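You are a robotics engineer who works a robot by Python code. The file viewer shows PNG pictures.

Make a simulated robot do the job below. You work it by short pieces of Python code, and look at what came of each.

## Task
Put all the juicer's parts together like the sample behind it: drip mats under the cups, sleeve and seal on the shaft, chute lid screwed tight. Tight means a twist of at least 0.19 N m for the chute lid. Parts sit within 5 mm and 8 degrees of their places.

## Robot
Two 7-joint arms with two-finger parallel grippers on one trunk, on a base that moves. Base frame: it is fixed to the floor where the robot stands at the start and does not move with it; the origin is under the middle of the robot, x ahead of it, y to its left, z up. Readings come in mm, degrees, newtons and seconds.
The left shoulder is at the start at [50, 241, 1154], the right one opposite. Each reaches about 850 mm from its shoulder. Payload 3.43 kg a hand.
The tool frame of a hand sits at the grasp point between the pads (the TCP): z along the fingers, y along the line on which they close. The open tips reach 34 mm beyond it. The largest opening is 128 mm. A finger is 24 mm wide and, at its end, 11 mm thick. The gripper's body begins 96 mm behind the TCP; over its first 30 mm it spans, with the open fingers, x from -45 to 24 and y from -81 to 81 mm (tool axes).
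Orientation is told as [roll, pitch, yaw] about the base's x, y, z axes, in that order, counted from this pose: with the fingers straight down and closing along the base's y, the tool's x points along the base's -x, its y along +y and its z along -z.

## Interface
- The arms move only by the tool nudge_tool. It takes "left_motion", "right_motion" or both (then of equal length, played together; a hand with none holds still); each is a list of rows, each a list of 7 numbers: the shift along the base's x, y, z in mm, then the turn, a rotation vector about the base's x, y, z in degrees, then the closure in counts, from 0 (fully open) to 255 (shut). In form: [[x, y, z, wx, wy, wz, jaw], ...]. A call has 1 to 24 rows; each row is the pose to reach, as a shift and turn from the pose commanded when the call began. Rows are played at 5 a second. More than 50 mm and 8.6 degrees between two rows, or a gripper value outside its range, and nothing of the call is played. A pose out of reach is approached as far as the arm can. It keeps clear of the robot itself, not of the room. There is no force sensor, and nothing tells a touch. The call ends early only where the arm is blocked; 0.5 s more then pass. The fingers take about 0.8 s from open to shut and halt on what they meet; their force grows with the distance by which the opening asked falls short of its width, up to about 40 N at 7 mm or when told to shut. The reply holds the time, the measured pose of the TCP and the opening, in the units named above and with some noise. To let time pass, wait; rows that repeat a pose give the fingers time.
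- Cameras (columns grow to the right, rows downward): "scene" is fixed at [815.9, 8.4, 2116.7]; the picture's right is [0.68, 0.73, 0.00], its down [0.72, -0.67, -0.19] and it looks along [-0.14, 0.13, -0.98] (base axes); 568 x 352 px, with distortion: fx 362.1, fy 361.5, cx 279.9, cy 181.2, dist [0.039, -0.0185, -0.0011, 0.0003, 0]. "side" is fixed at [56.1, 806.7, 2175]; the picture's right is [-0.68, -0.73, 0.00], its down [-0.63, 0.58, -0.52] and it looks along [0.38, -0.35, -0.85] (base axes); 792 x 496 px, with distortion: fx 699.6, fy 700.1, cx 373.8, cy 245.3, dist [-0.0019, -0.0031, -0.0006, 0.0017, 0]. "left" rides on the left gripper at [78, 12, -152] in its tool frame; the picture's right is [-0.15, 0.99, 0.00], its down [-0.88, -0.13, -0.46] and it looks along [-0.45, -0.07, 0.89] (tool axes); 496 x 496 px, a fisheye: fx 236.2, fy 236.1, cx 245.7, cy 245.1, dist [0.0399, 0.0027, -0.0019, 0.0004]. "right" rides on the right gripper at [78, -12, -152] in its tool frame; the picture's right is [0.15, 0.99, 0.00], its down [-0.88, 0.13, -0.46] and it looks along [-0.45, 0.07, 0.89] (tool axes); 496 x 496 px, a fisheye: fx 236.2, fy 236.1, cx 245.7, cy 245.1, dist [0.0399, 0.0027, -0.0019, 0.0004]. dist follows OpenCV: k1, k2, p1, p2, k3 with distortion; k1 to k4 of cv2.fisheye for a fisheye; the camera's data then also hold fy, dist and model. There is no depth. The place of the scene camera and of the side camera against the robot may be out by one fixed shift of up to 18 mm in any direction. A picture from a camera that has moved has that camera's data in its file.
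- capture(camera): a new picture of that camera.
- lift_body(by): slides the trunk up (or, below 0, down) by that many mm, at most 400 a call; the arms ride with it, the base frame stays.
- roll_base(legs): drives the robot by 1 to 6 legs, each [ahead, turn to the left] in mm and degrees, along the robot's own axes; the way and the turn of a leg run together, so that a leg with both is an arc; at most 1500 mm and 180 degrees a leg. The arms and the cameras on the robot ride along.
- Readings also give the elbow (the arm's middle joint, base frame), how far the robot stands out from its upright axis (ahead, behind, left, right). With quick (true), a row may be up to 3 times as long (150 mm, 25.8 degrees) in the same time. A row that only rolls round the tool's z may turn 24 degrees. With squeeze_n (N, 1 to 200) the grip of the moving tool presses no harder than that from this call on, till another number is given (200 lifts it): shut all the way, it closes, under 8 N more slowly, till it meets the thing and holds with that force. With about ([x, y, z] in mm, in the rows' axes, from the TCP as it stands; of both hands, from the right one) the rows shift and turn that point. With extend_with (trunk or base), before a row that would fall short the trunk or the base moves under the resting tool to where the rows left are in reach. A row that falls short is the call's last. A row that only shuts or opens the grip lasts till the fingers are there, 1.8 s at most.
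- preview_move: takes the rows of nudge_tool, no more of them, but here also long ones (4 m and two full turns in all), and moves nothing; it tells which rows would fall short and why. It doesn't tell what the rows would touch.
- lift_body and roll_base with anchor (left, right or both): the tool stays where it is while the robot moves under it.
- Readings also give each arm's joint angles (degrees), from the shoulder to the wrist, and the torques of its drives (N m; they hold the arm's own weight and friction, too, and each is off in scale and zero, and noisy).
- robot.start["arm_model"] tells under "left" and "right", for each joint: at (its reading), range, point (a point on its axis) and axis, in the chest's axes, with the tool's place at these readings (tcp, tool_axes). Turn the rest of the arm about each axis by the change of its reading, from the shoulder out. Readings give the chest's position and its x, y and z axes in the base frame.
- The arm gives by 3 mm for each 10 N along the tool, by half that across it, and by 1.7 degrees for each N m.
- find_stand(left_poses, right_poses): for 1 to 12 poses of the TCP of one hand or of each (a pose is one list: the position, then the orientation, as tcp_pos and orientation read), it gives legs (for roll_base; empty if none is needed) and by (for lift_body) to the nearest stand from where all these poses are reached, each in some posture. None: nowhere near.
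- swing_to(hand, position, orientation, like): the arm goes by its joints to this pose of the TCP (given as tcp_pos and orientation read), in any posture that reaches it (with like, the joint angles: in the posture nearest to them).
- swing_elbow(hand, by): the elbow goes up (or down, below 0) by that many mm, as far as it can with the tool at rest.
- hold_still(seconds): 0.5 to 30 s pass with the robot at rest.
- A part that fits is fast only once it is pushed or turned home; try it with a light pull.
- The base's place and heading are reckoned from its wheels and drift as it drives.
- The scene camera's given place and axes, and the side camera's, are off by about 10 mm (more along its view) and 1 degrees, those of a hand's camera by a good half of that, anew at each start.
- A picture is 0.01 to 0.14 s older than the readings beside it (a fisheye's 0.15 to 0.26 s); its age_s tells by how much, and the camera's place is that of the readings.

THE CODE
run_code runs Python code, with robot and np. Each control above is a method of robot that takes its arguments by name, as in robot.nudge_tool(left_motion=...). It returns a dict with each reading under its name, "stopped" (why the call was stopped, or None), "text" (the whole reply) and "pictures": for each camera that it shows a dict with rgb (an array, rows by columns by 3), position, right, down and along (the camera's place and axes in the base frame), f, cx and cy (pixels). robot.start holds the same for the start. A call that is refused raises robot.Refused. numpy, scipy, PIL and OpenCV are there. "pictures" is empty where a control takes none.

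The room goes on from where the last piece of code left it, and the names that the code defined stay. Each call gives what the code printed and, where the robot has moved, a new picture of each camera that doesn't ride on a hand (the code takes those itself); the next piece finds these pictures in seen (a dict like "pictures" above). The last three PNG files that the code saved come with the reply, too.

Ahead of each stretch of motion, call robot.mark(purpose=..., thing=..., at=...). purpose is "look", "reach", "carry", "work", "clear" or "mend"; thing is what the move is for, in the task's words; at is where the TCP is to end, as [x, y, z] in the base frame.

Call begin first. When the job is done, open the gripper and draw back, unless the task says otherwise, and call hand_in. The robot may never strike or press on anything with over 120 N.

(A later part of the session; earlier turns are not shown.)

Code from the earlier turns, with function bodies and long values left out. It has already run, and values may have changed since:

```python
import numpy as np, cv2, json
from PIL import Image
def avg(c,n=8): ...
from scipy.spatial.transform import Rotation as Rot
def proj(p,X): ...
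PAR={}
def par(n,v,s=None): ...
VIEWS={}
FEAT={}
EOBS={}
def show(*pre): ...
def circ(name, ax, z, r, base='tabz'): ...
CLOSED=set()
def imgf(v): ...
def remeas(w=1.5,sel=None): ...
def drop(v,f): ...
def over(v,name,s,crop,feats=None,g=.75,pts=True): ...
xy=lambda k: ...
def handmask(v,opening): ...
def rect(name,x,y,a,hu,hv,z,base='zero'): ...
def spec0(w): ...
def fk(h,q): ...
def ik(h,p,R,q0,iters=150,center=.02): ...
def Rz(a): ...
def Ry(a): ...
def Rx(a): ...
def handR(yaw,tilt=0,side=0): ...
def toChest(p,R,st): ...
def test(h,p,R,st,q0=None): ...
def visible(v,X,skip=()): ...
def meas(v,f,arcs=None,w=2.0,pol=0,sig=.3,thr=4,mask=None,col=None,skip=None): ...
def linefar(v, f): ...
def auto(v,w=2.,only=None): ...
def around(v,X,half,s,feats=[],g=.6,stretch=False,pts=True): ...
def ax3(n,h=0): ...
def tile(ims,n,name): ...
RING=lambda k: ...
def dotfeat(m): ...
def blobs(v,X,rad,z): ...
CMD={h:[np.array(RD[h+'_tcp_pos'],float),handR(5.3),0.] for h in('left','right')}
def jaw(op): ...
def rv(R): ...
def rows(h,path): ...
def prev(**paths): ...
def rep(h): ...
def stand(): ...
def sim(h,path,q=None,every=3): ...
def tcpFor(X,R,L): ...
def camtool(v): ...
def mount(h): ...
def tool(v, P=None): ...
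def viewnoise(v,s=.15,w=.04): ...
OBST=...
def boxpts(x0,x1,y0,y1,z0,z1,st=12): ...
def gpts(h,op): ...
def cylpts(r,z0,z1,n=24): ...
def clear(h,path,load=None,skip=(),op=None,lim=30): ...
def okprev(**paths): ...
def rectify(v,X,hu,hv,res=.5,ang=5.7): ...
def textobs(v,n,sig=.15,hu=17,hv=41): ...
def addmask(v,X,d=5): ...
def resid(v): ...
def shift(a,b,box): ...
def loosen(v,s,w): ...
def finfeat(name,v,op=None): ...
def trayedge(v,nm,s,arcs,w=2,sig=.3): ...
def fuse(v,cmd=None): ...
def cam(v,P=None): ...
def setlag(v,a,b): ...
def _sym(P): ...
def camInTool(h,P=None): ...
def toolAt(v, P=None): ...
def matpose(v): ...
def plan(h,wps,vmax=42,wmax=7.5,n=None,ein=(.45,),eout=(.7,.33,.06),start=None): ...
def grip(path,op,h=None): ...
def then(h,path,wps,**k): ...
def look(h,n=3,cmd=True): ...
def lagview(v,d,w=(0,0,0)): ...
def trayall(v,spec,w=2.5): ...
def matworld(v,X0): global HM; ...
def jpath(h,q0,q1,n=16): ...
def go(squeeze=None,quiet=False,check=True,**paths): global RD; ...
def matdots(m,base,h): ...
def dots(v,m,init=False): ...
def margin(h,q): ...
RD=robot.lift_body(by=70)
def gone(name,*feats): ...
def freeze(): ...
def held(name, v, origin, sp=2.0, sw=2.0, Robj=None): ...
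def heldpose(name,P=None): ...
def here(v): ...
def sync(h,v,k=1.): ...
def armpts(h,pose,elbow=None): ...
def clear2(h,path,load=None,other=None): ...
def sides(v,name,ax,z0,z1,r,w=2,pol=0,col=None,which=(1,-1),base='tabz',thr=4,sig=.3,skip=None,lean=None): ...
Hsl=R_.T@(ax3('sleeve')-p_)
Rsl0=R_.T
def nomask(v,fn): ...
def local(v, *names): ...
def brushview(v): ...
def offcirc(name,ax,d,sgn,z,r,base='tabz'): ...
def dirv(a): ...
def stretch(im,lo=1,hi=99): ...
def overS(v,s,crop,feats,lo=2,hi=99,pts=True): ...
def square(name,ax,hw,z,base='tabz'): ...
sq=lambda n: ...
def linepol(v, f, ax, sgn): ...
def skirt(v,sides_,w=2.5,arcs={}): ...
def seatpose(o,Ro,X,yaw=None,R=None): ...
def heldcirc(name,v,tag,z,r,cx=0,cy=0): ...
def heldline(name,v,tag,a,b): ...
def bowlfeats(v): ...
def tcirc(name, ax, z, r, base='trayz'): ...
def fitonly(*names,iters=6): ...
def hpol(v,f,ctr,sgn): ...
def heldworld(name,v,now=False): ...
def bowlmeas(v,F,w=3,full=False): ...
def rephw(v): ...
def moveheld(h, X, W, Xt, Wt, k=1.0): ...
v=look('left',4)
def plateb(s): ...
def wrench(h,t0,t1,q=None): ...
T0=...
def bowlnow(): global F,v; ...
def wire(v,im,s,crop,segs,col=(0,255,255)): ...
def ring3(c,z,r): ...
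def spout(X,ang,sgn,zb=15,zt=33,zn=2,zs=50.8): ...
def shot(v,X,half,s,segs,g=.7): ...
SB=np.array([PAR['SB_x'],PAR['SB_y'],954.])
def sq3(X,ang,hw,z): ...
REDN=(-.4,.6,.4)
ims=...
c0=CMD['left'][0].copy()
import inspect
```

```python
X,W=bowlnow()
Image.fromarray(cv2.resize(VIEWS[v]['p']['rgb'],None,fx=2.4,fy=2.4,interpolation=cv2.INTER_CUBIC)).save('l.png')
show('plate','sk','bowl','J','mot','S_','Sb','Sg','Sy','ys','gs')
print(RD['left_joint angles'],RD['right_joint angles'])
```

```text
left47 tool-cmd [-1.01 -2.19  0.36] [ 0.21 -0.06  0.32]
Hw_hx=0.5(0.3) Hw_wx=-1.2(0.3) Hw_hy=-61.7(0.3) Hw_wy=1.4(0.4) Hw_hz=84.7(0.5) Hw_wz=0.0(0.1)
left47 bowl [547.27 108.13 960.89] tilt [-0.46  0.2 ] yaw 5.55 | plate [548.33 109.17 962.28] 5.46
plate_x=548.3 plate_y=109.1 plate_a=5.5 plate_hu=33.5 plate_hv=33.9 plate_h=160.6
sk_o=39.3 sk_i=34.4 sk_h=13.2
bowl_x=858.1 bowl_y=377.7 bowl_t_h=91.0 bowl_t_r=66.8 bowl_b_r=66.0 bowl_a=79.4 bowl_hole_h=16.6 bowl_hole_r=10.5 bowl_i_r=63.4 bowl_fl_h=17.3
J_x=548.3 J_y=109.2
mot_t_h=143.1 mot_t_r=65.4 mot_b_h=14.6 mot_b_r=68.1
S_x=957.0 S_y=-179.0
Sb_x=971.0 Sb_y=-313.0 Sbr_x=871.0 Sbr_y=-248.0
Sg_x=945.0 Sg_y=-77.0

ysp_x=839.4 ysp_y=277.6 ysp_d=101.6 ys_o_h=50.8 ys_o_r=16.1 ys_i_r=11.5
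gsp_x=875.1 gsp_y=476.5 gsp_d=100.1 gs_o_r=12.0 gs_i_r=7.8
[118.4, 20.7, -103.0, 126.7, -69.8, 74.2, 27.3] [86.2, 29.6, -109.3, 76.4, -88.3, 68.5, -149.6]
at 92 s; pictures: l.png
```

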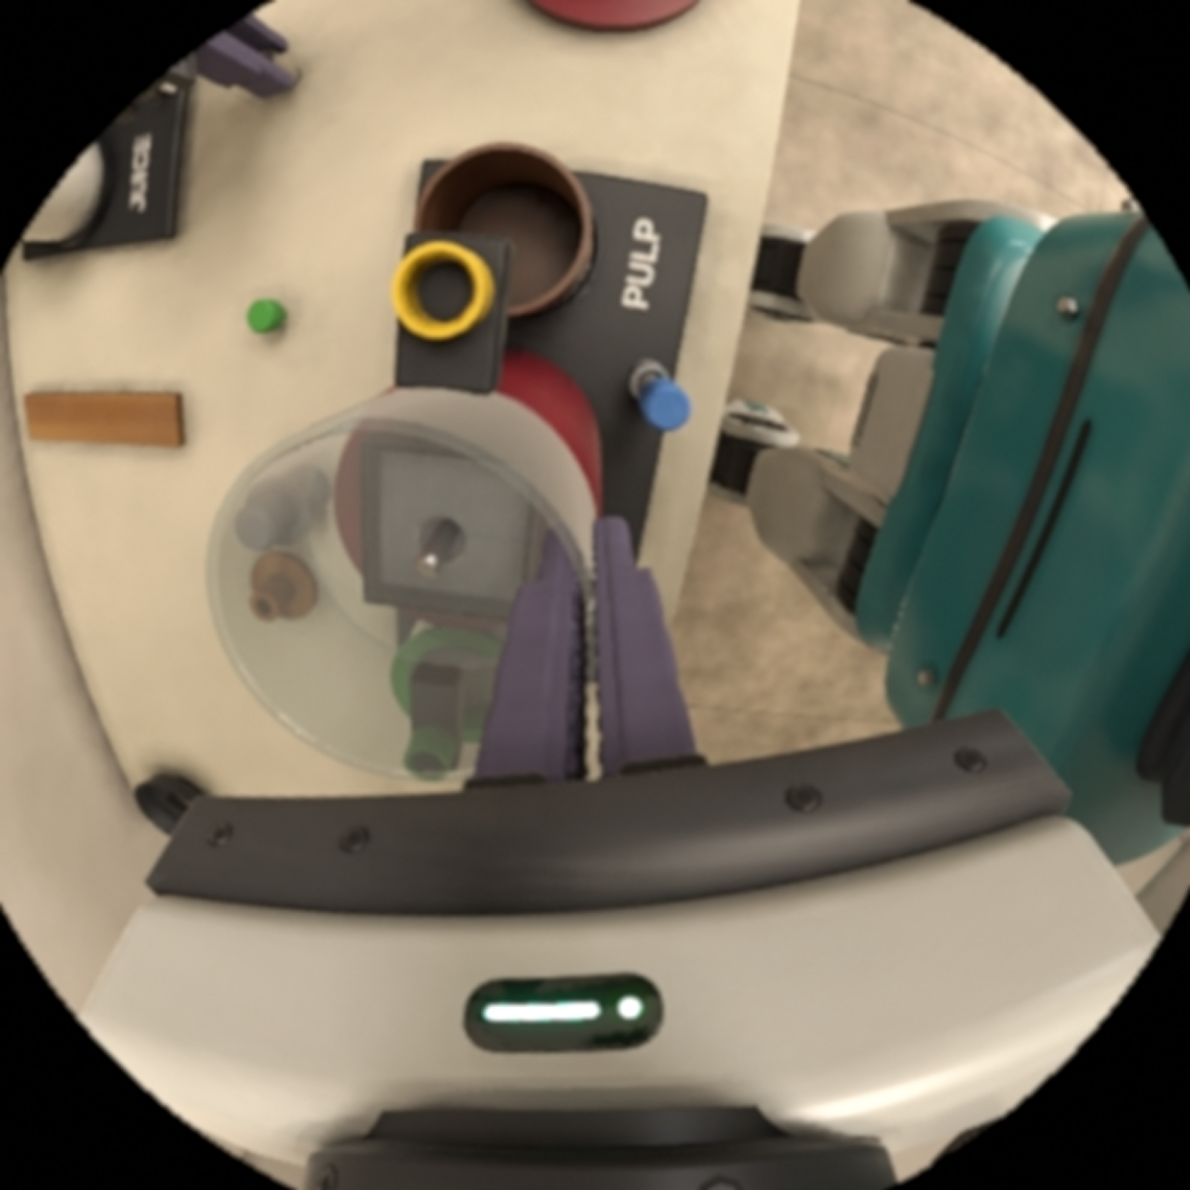

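```python
p=avg('right',8); im=p['rgb']; print(im.dtype,im.shape)
Image.fromarray(cv2.resize(np.clip(im,0,255).astype(np.uint8),None,fx=2.4,fy=2.4,interpolation=cv2.INTER_CUBIC)).save('r.png')
print([ (k,VIEWS[k]['cam']) for k in VIEWS][-30:])
```

```text
uint8 (496, 496, 3)
[('left18', 'left'), ('left19', 'left'), ('side20', 'side'), ('scene21', 'scene'), ('left22', 'left'), ('left23', 'left'), ('left24', 'left'), ('side25', 'side'), ('scene26', 'scene'), ('left27', 'left'), ('left28', 'left'), ('left29', 'left'), ('side30', 'side'), ('scene31', 'scene'), ('right32', 'right'), ('left33', 'left'), ('right34', 'right'), ('left35', 'left'), ('left36', 'left'), ('left37', 'left'), ('left38', 'left'), ('left39', 'left'), ('side40', 'side'), ('scene41', 'scene'), ('left42', 'left'), ('left43', 'left'), ('left44', 'left'), ('left45', 'left'), ('left46', 'left'), ('left47', 'left')]
at 92 s; pictures: r.png
```

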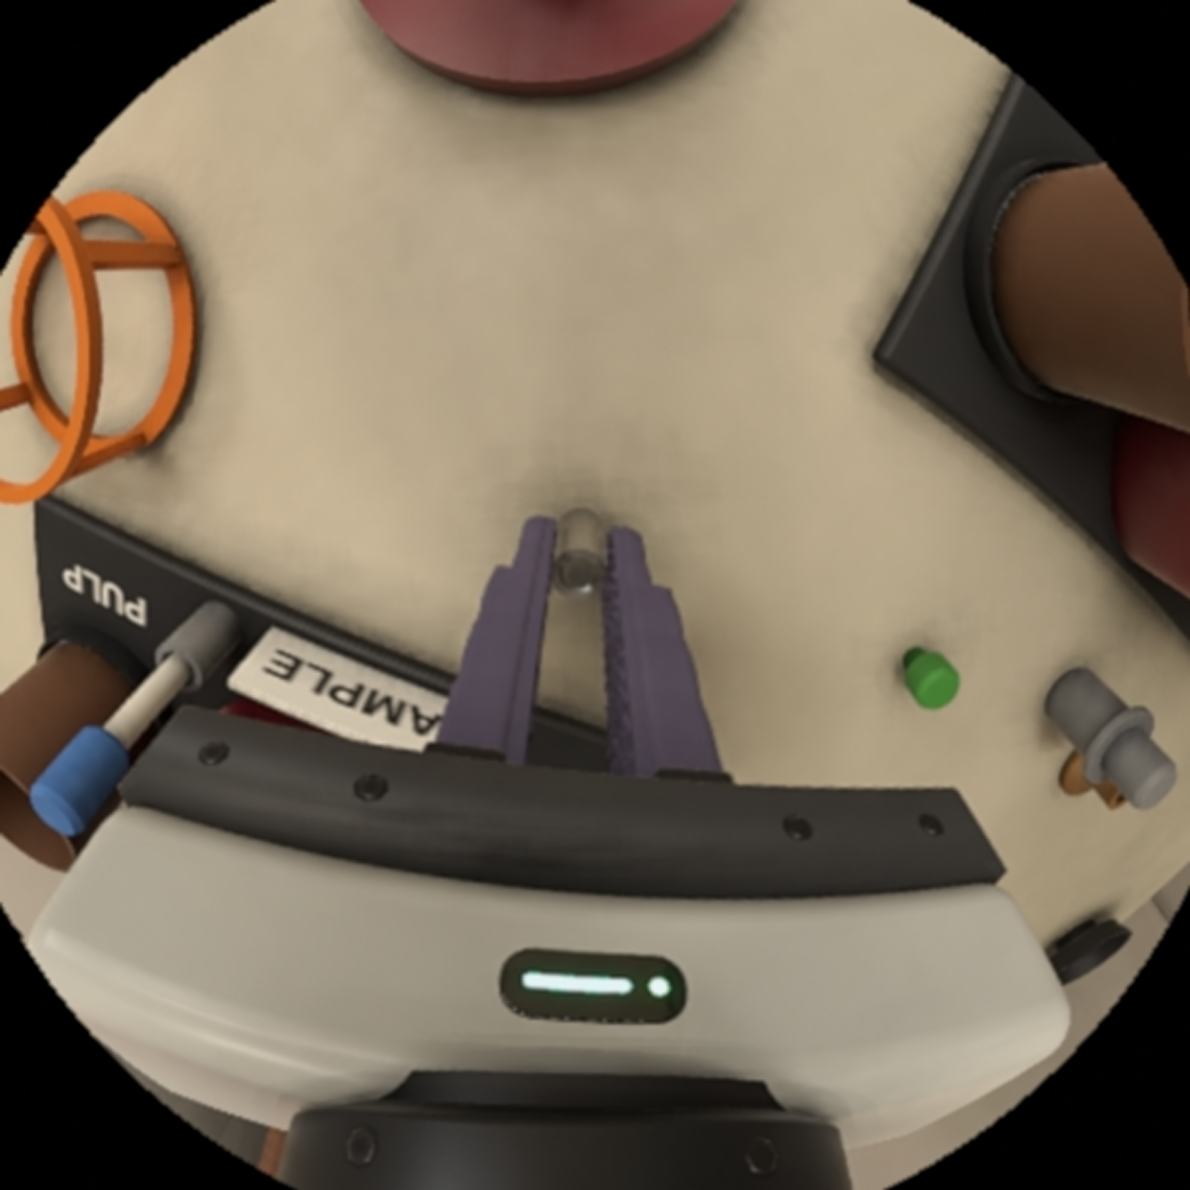

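```python
T0=list(RD['left_joint torques']); print(RD['left_tcp_pos'],CMD['left'][0])
Xt=np.array([548.2,109.0,X[2]]); p,R=moveheld('left',X,W,X+.8*(Xt-X),Rz(5.5))
print(p,rv(R@CMD['left'][1].T))
d=np.array([548.3,109.2])-p[:2]; d/=np.linalg.norm(d); axv=np.array([-d[1],d[0],0])  # +turn about this takes the far side down
R2=Rot.from_rotvec(np.radians(1.2)*axv).as_matrix()@R
path=[(np.r_[p[:2],1042],R,255),(np.r_[p[:2],1038],R,255),(np.r_[p[:2],1034.5],Rot.from_rotvec(np.radians(.8)*axv).as_matrix()@R,255),(np.r_[p[:2],1032.8],R2,255),(np.r_[p[:2],1032.7],R2,255)]
robot.mark(purpose='work',thing='bowl',at=[float(x) for x in path[-1][0]])
go(left=path)
print(wrench('left',T0,RD['left_joint torques']))
X2,W2=bowlnow(); Pset=(p,R)
```

```text
[488.9, 83.3, 1044.5] [ 490.6984901    85.37555365 1044.5       ]
[ 491.20203861   85.42693109 1044.15590989] [ 0.47694653 -0.15363513 -0.04713959]
left t 93.2 pos [ 490.6   85.  1037.5] err [-0.6 -0.4  4.8] [-0.2 -0.7  0.1] open 4.4 q [117.3, 21.0, -103.7, 126.6, -70.7, 73.6, 26.6] elbow [491.2, 368.4, 1357.3] tq [7.07, -0.38, 2.2, -2.22, -0.46, -0.34, -0.06] chest [209.1, 9.2, 1223.9]
[-1.99  3.48 17.63 -0.18 -0.16  0.05]
left48 tool-cmd [-0.92 -0.66  5.02] [-0.17 -0.67  0.09]
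Hw_hx=0.1(0.3) Hw_wx=-1.0(0.3) Hw_hy=-61.8(0.3) Hw_wy=1.1(0.4) Hw_hz=84.8(0.5) Hw_wz=-0.1(0.1)
left48 bowl [547.29 108.73 953.11] tilt [-0.6   0.58] yaw 5.35 | plate [548.33 109.17 962.28] 5.46
at 93 s; pictures: scene, side
```

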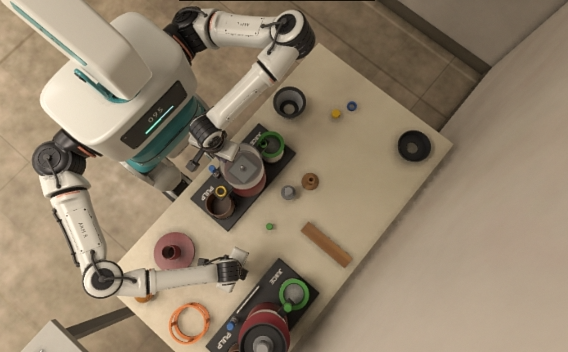

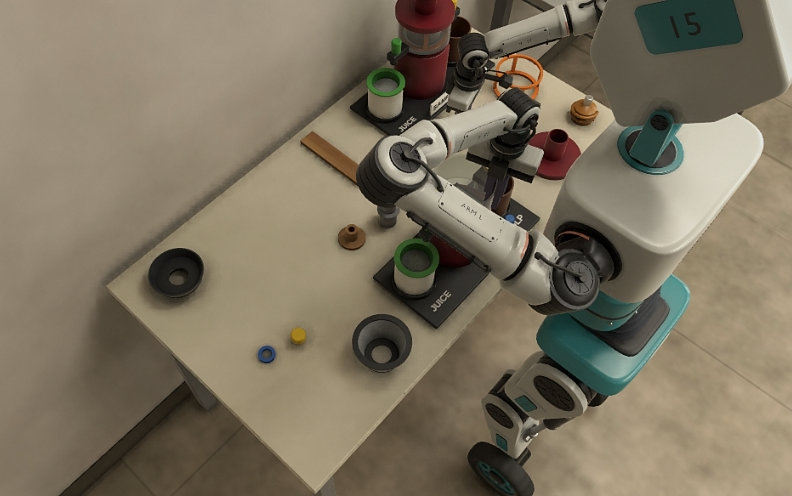

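```python
OBST['bowl']=('J',150,243,67)
a=np.radians(95.46)
for nm,s in(('gsock',1),('ysock',-1)):
    par(nm+'_x',548.3+s*100.7*np.cos(a),5); par(nm+'_y',109.2+s*100.7*np.sin(a),5); OBST[nm]=(nm,165,203,22)
p,R=Pset
pA=[(np.r_[p[:2]+[.3,.3],1038.0],R,255)]; pA=grip(pA,26)
pA=then('left',pA,[(np.r_[p[:2],1100],R,jaw(30))],eout=(.6,))
Rse=handR(95,0); Pse=ax3('seal',34+32)
save=[list(CMD['left']),list(CMD['right'])]
CMD['left']=list(pA[-1])
pL=plan('left',[((520,230,1110),handR(108),jaw(45)),((600,480,1010),handR(100),jaw(58)),(Pse,Rse,jaw(60))])
Rj=handR(22,0); Pj=tcpFor([548.3,109.2,1008],Rj,Hsl)
pR=plan('right',[((750,-122,940),Rj),((690,-50,1085),Rj),((580,75,1128),Rj),(Pj+[0,0,45],Rj),(Pj,Rj)])
print(len(pA),len(pL),len(pR))
ld=cylpts(9.3,15,52.5) if False else np.array([[0,0,52.5],[9,0,52.5],[-9,0,52.5],[0,9,52.5],[0,-9,52.5]])
clear('left',pL); clear('right',pR,ld); clear2('right',pR,ld,other=pL)
sim('left',pL); sim('right',pR)
CMD['left'],CMD['right']=save
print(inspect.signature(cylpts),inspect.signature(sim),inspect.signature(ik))
```

```text
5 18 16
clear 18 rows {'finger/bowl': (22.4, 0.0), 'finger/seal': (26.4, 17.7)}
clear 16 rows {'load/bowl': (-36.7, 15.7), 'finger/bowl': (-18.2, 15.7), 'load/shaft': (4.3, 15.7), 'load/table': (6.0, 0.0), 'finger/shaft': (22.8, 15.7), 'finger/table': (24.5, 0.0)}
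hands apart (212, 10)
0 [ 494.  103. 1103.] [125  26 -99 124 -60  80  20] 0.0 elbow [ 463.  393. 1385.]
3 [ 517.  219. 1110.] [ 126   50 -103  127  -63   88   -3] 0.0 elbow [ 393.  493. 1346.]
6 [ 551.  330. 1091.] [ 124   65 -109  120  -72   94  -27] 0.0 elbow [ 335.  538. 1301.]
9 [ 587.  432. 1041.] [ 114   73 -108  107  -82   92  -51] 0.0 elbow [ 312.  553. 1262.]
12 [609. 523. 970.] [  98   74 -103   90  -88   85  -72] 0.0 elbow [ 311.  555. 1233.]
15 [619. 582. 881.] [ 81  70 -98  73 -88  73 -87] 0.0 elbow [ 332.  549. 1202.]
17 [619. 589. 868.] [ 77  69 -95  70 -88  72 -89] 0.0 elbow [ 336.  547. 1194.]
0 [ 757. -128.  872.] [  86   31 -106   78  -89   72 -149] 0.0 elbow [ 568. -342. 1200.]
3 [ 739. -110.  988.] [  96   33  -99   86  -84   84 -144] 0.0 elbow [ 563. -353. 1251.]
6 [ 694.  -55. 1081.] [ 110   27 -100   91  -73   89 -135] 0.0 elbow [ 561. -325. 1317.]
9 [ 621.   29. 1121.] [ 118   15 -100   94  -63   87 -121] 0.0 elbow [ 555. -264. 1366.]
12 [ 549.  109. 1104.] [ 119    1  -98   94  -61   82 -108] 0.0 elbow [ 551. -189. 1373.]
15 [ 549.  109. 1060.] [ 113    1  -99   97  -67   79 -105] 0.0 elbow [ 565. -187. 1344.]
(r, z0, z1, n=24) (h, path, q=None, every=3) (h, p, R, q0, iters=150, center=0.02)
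at 93 s; pictures: none, as the robot has not moved
```

```python
robot.mark(purpose='clear',thing='bowl',at=[float(x) for x in pA[-1][0]])
go(left=pA)
robot.mark(purpose='carry',thing='sleeve',at=[float(x) for x in Pj])
pR=plan('right',[((750,-122,940),Rj),((690,-50,1085),Rj),((580,75,1128),Rj),(Pj+[0,0,45],Rj),(Pj,Rj)],n=18)
go(left=pL,right=pR)
vl=look('left',4); vr=look('right',4)
up=lambda v,s=2.2:cv2.resize(VIEWS[v]['p']['rgb'],None,fx=s,fy=s,interpolation=cv2.INTER_CUBIC)
Image.fromarray(up(vl)).save('l.png'); Image.fromarray(up(vr)).save('r.png')
```

```text
left t 95.3 pos [ 490.4   84.5 1102.3] err [-0.8 -0.9  2.3] [0.  0.2 0.1] open 30.6 q [122.9, 22.6, -97.2, 123.3, -61.4, 80.4, 23.2] elbow [474.4, 377.3, 1384.6] tq [9.46, 0.65, 4.45, -3.67, 0.07, 0.11, -0.09] chest [209.3, 9.9, 1226.6]
left t 99.4 pos [619.  589.2 868.8] err [-0.4  0.1  1.1] [ 0.2  0.  -0.2] open 59.5 q [90.2, 67.8, -115.4, 70.0, -81.0, 66.5, -90.0] elbow [341.2, 546.0, 1221.5] tq [10.1, -0.8, 5.08, -1.7, 0.1, -0.07, 0.0] chest [209.3, 10.0, 1229.0]
right t 99.4 pos [ 548.2  110.3 1061.2] err [-0.4  1.   0.7] [-0.1 -0.  -0.1] open 17.8 q [111.3, 1.0, -98.0, 96.6, -69.5, 80.7, -104.3] elbow [567.4, -186.8, 1341.3] tq [12.73, 3.04, 6.14, -1.97, -0.03, 0.17, 0.0] chest [209.3, 10.0, 1229.0]
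left49 tool-cmd [-1.13 -0.71  1.17] [ 0.15  0.01 -0.11]
right50 tool-cmd [-0.15  0.88  1.14] [-0.1  -0.05 -0.03]
at 99 s; pictures: scene, side, l.png, r.png
```

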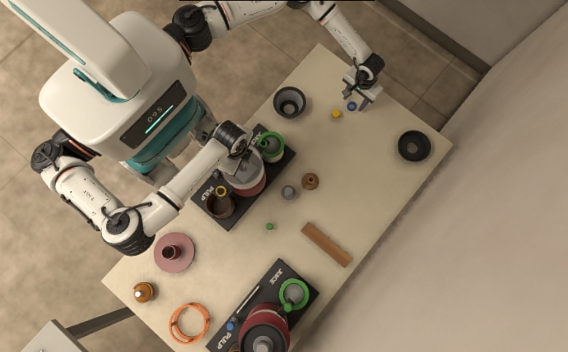

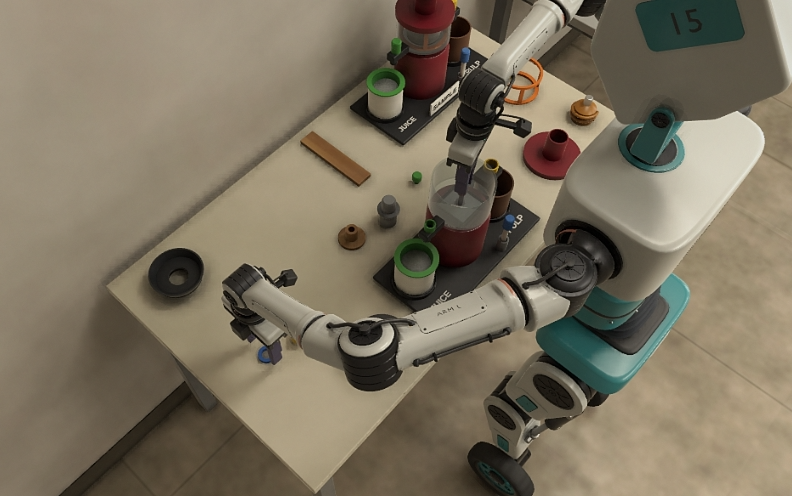

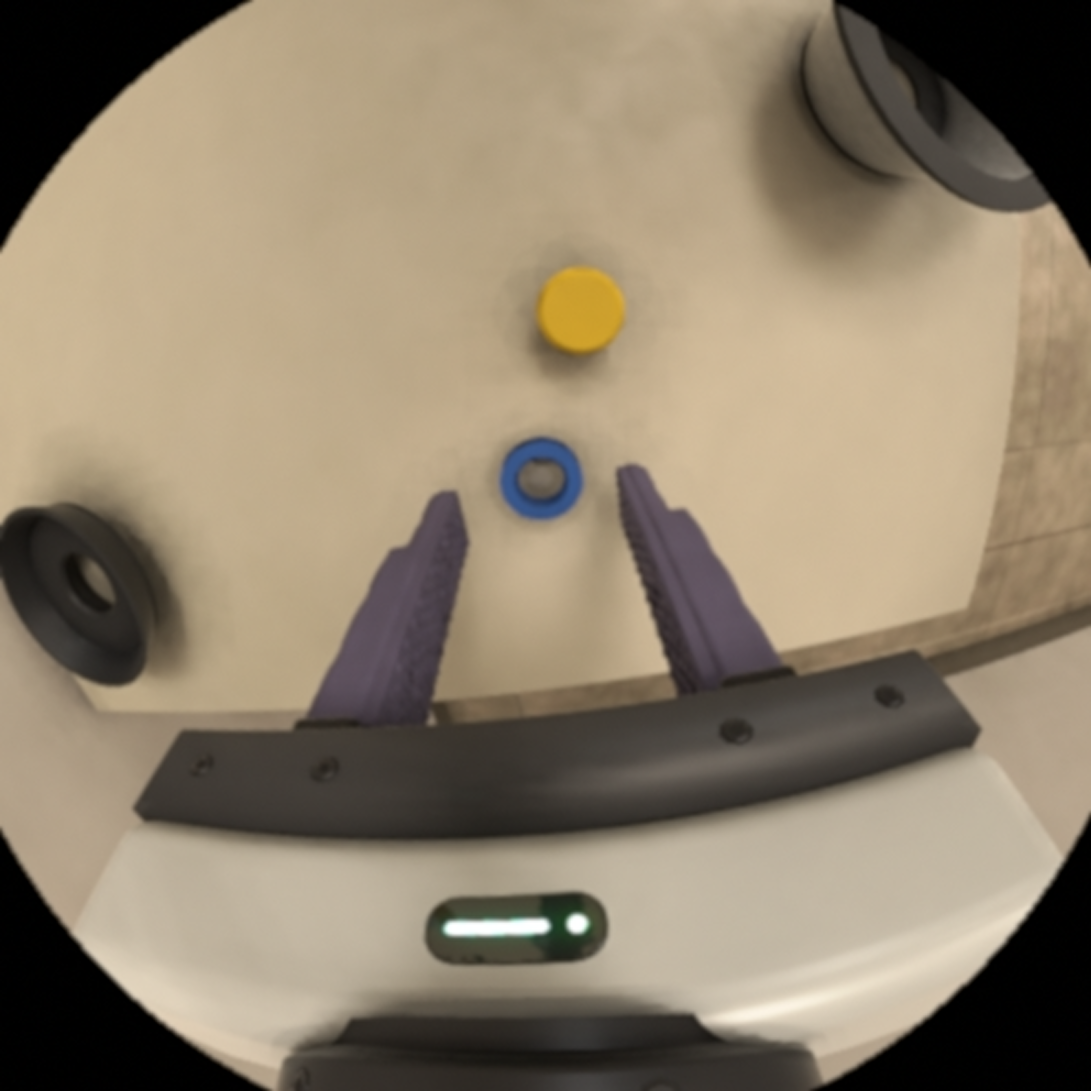

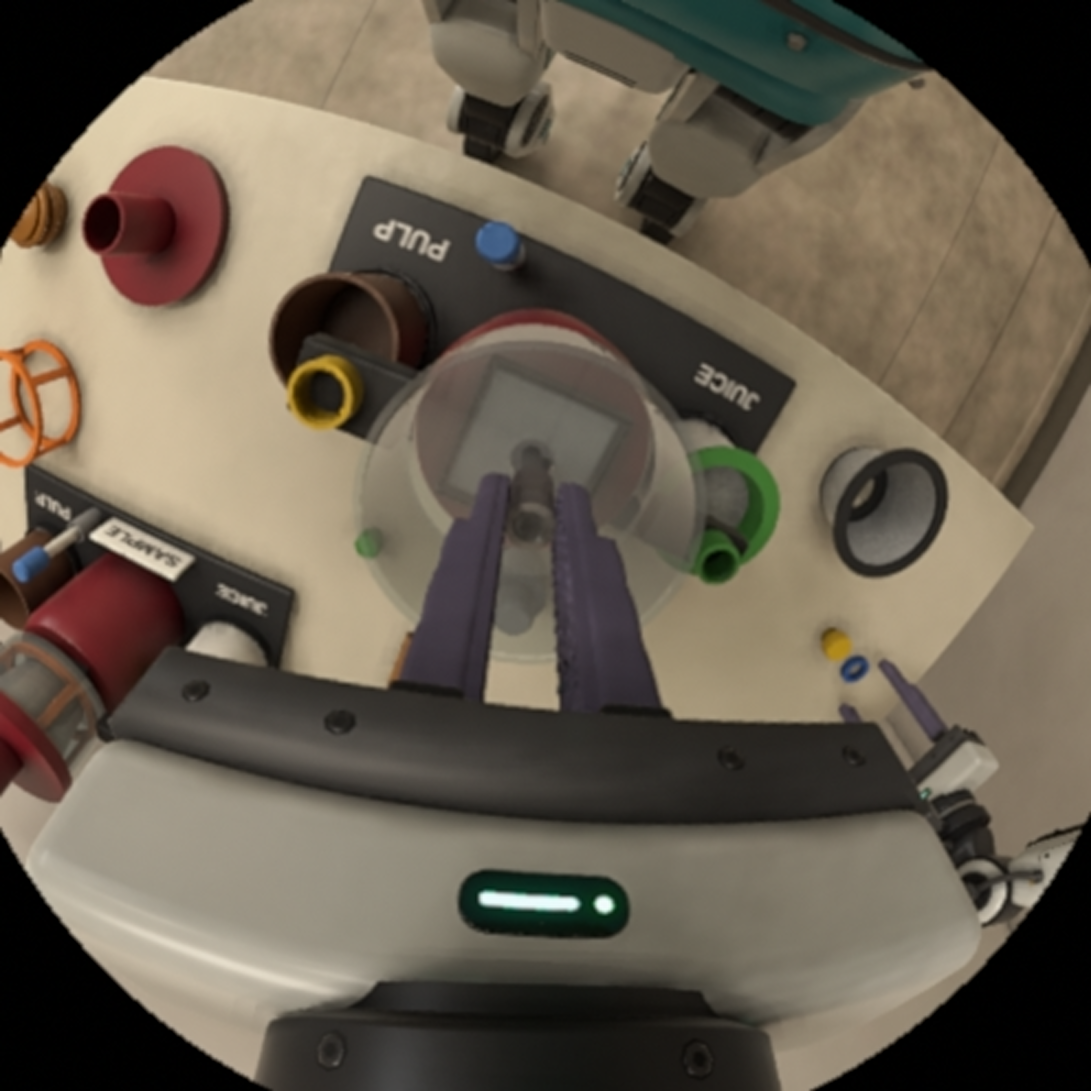

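```python
v=vr
textobs(v,'tP'); textobs(v,'tJ'); trayall(v,{'n':[(.03,.3),(.45,.97)],'r':[(.6,.95)],'l':[(.05,.35)]}); local(v); resid(v); show(v)
print([f for f in FEAT if '@' not in f])
show('shaft','sleeve','Hs','sl','cam','right_','mount')
im1=over(v,None,4,(110,60,380,300),g=.8)
im2=around(v,[548.3,109.2,1000],32,15,[],g=.8)
tile([im1,im2],2,'a.png')
```

```text
tP [0.43 0.12]; tJ [0.19 0.04]; tray.n@right50 111 0.0 0.09; tray.r@right50 30 0.0 0.07; tray.l@right50 23 0.08 0.04; 
right50_dx=-0.0(0.3) right50_wx=0.0(0.0) right50_dy=0.3(0.3) right50_wy=0.0(0.0) right50_dz=-0.2(0.2) right50_wz=0.0(0.0)
['p_tab_nl', 'p_tab_fl', 'p_tray_fl', 'p_tray_fr', 'p_tray_nr', 'p_stray_nl', 'p_stray_fl', 'p_stray_nr', 'p_shaft', 'p_sleeve', 'p_gplug', 'p_yplug', 'p_seal', 'p_sieve', 'p_strainer', 'p_wcup', 'p_bcup', 'p_hopper', 'p_brush', 'p_pusher', 'p_gsp', 'p_ysp', 'p_mat1', 'p_mat2', 'p_lid', 'p_auger', 'p_cage', 'p_sbrush', 'p_sgplug', 'p_tray_nl', 'p_tab_nr', 'p_holder', 'finL0', 'finR0', 'sieve_o', 'sieve_i', 'str_o', 'str_i', 'str_hole', 'wcup_t', 'wcup_b', 'bcup_t', 'bcup_b', 'hop_t', 'mat1_t', 'mat2_t', 'seal_o', 'seal_i', 'yplug_t', 'gplug_t', 'lid_t', 'chute_t', 'cage_t', 'cage_b', 'mot_t', 'mot_b', 'ringJ_t', 'ringP_t', 'bowl_t', 'bowl_b', 'tray_n', 'tray_l', 'tray_f', 'tray_r', 'stray_n', 'stray_l', 'stray_f', 'stray_r', 'plate_n', 'plate_l', 'plate_f', 'plate_r', 'ringJ_ib', 'ringJ_it', 'ringJ_ob', 'ringJ_ot', 'ringP_ib', 'ringP_it', 'ringP_ob', 'ringP_ot', 'mat1_dots', 'mat2_dots', 'push_top', 'push_fl', 'push_b', 'brush_t', 'brush_b', 'bstand_t', 'bstand_n', 'mat1_b', 'tP', 'tJ', 'tS', 'trayb_n', 'trayb_l', 'trayb_f', 'trayb_r', 'strayb_n', 'strayb_l', 'strayb_f', 'strayb_r', 'hold_o', 'hold_i', 'hold_b', 'ringJ_lip', 'ringP_lip', 'matP_t', 'matP_dots', 'matJ_dots',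 'wcup_i', 'cupJ_t', 'cupJ_i', 'Sw_o', 'Sw_i', 'svJ_o', 'svJ_i', 'bcup_i', 'cupP_t', 'cupP_i', 'slv_t', 'slv_i', 'slv_b', 'shaft_t', 'shaft_b', 'ys_o', 'ys_i', 'gs_o', 'gs_i', 'bowl_hole', 'skot_n', 'skot_l', 'skot_f', 'skot_r', 'skob_n', 'skob_l', 'skob_f', 'skob_r', 'skit_n', 'skit_l', 'skit_f', 'skit_r', 'skib_n', 'skib_l', 'skib_f', 'skib_r', 'bowl_i', 'bowl_fl', 'cupP_b', 'cupP_m', 'mt_n', 'mt_l', 'mt_f', 'mt_r', 'SBg_o', 'SB_t', 'SB_fl', 'SBsk_n', 'SBsk_l', 'SBsk_f', 'SBsk_r', 'SBskt_n', 'SBskt_l', 'SBskt_f', 'SBskt_r', 'mtop']
shaft_t_h=200.0 shaft_t_r=4.9
sleeve_x=758.2 sleeve_y=-128.2
Hs_hx=1.0 Hs_wx=-0.0 Hs_hy=-0.3 Hs_wy=-0.5 Hs_hz=37.7 Hs_wz=0.0
sleeve_x=758.2 sleeve_y=-128.2 slv_t_h=38.0 slv_t_r=9.3 slv_i_r=6.2

right_tx=2.8 right_rx=-0.1 right_ty=-2.4 right_ry=0.1 right_tz=-2.9 right_rz=0.2
at 99 s; pictures: none, as the robot has not moved
```

View a.png

```text
The path a.png is not an absolute path, it should start with `/`. Maybe you meant /a.png?
```

```python
import os; print(os.getcwd())
Image.fromarray(im1).save('a.png'); Image.fromarray(im2).save('b.png')
```

```text
/workdir/runs/start0
at 99 s; pictures: a.png, b.png
```

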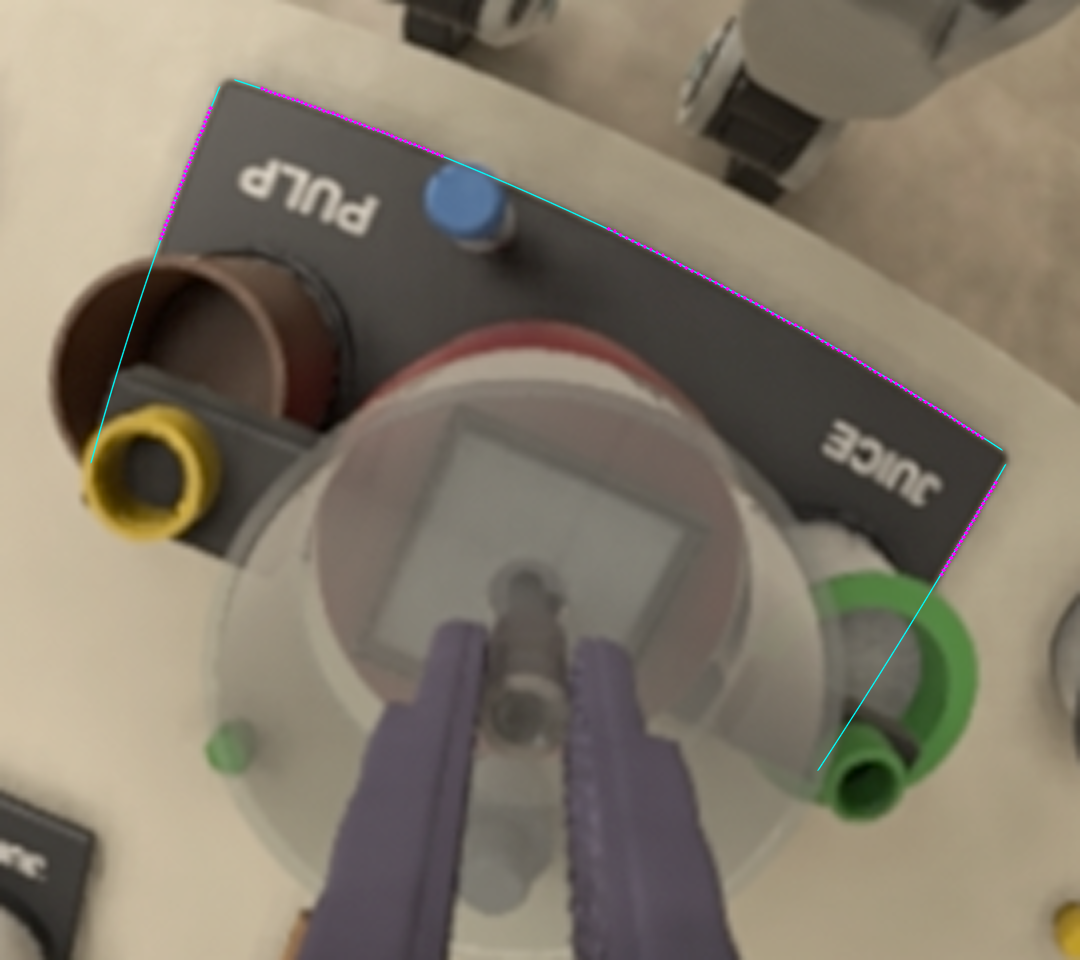

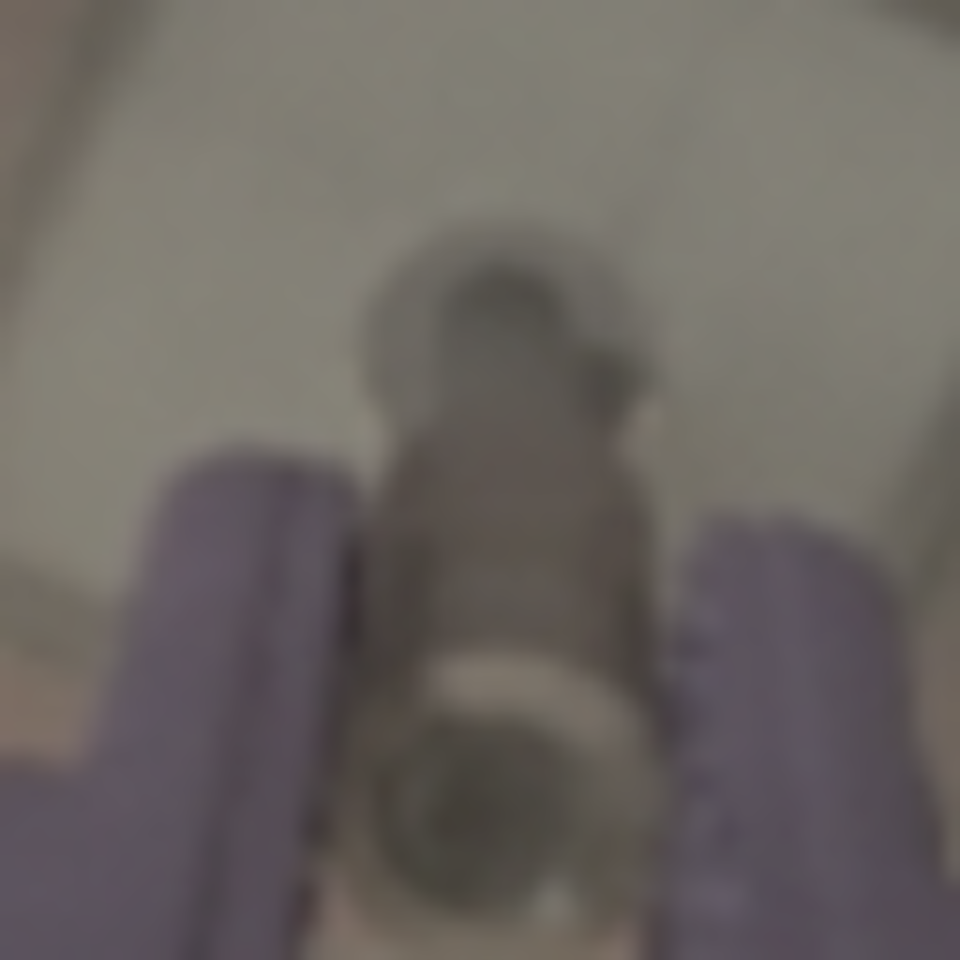

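```python
par('B_x',547.8,2); par('B_y',109,2); par('B_h',953-PAR['tabz'],2); par('B_a',5.46,1.5)
def bcirc(name,z,r,d=0):
    def fn(P,t):
        G=lambda k:(-P[k[1:]] if k[0]=='-' else P[k]) if isinstance(k,str) else k
        t=np.atleast_1d(t); a=np.radians(P['B_a']+90)
        return np.c_[P['B_x']+G(d)*np.cos(a)+G(r)*np.cos(t),P['B_y']+G(d)*np.sin(a)+G(r)*np.sin(t),np.full(len(t),P['tabz']+P['B_h']+G(z))]
    FEAT[name]=fn; CLOSED.add(name); return name
BF=[bcirc('B.yo','ys_o_h','ys_o_r','-ysp_d'),bcirc('B.yi','ys_o_h','ys_i_r','-ysp_d'),bcirc('B.go','ys_o_h','gs_o_r','gsp_d'),bcirc('B.gi','ys_o_h','gs_i_r','gsp_d'),bcirc('B.t','bowl_t_h','bowl_t_r'),bcirc('B.ti','bowl_t_h','bowl_i_r'),bcirc('B.hole','bowl_hole_h','bowl_hole_r'),bcirc('B.b','sk_h','bowl_t_r')]
held('Hsl',v,Hsl,1,1.5,Rsl0)
St=heldcirc('Hsl',v,'t',37.3,9.25); Si=heldcirc('Hsl',v,'i',37.3,6.2); Sb_=heldcirc('Hsl',v,'b',0,9.25)
im1=over(v,'a.png',4.4,(115,110,355,320),BF+['shaft_t','shaft_b','mot_t'],g=.8)
def stretch(v,X,half,s,feats,lo=None):
    u=proj(cam(v),X)[0]; x0=int(u[0]-half); y0=int(u[1]-half); im=VIEWS[v]['p']['rgb'][y0:y0+2*half,x0:x0+2*half].astype(float)
    a,b=np.percentile(im,[.5,99.8]); im=np.clip((im-a)/(b-a),0,1)*255
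    im=np.ascontiguousarray(np.clip(cv2.resize(im,None,fx=s,fy=s,interpolation=cv2.INTER_CUBIC),0,255).astype(np.uint8))
    cvv=lambda uv:np.round(((uv-[x0,y0]+.5)*s-.5)*16).astype(np.int32)
    for f in feats:
        tt=np.linspace(0,2*np.pi,73) if f in CLOSED else np.linspace(0,1,40)
        cv2.polylines(im,[cvv(proj(cam(v),FEAT[f](PAR,tt)))],False,(0,255,255),1,cv2.LINE_AA,4)
        if (v,f) in EOBS:
            for u in cvv(EOBS[v,f]['uv']): cv2.circle(im,(int(u[0]),int(u[1])),22,(255,0,255),-1,cv2.LINE_AA,4)
    return im
Image.fromarray(np.hstack([stretch(v,[548.3,109.2,1005],30,12,ff) for ff in([],['shaft_t','shaft_b','B.hole',St,Si,Sb_])])).save('b.png')
print(heldworld('Hsl',v,True)[0])
```

```text
[ 548.10612999  110.45338858 1008.93332593]
at 99 s; pictures: a.png, b.png
```

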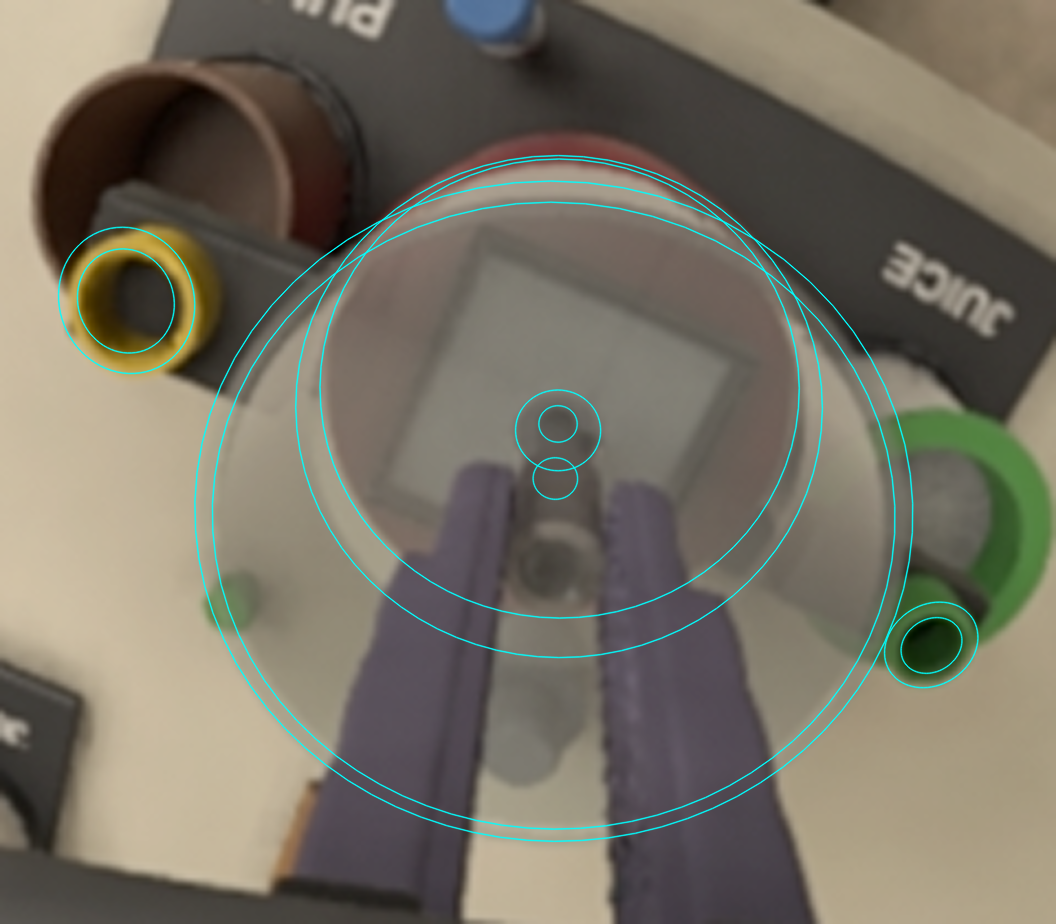

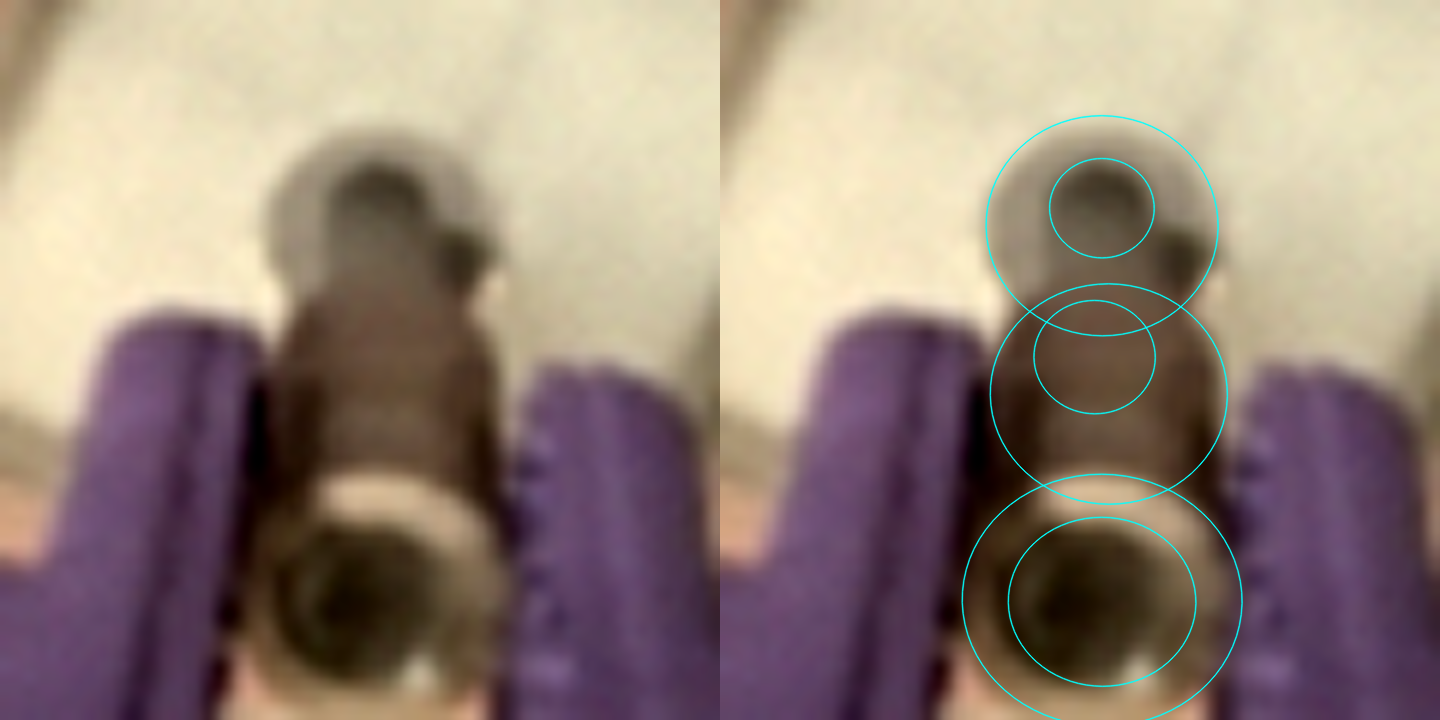

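```python
print([k for k in EOBS if k[1].startswith(('seal','yplug'))]); show('seal','yplug')
v=vl
a=stretch(v,ax3('seal',4),30,12,['seal_o','seal_i']); b=stretch(v,ax3('yplug',27),30,12,['yplug_t'])
Image.fromarray(np.hstack([a,b])).save('a.png')
ims=[]
for vv in ['left24','left29','left14','right50','side40']:
    try: ims+= [stretch(vv,ax3('seal',4),20,9,[]),stretch(vv,ax3('yplug',15),20,9,[])]
    except Exception as e: print(vv,e)
tile(ims,4,'b.png')
```

```text
[('scene0', 'seal_o'), ('scene0', 'seal_i'), ('side0', 'seal_o'), ('side0', 'seal_i'), ('right0', 'seal_o'), ('left1', 'seal_o'), ('right1', 'seal_o'), ('left24', 'seal_o'), ('left24', 'seal_i')]
seal_x=619.4 seal_y=589.1 seal_o_h=4.6 seal_o_r=18.2 seal_i_r=9.4
yplug_x=601.5 yplug_y=515.8 yplug_t_h=20.1 yplug_t_r=18.5
at 99 s; pictures: a.png, b.png
```

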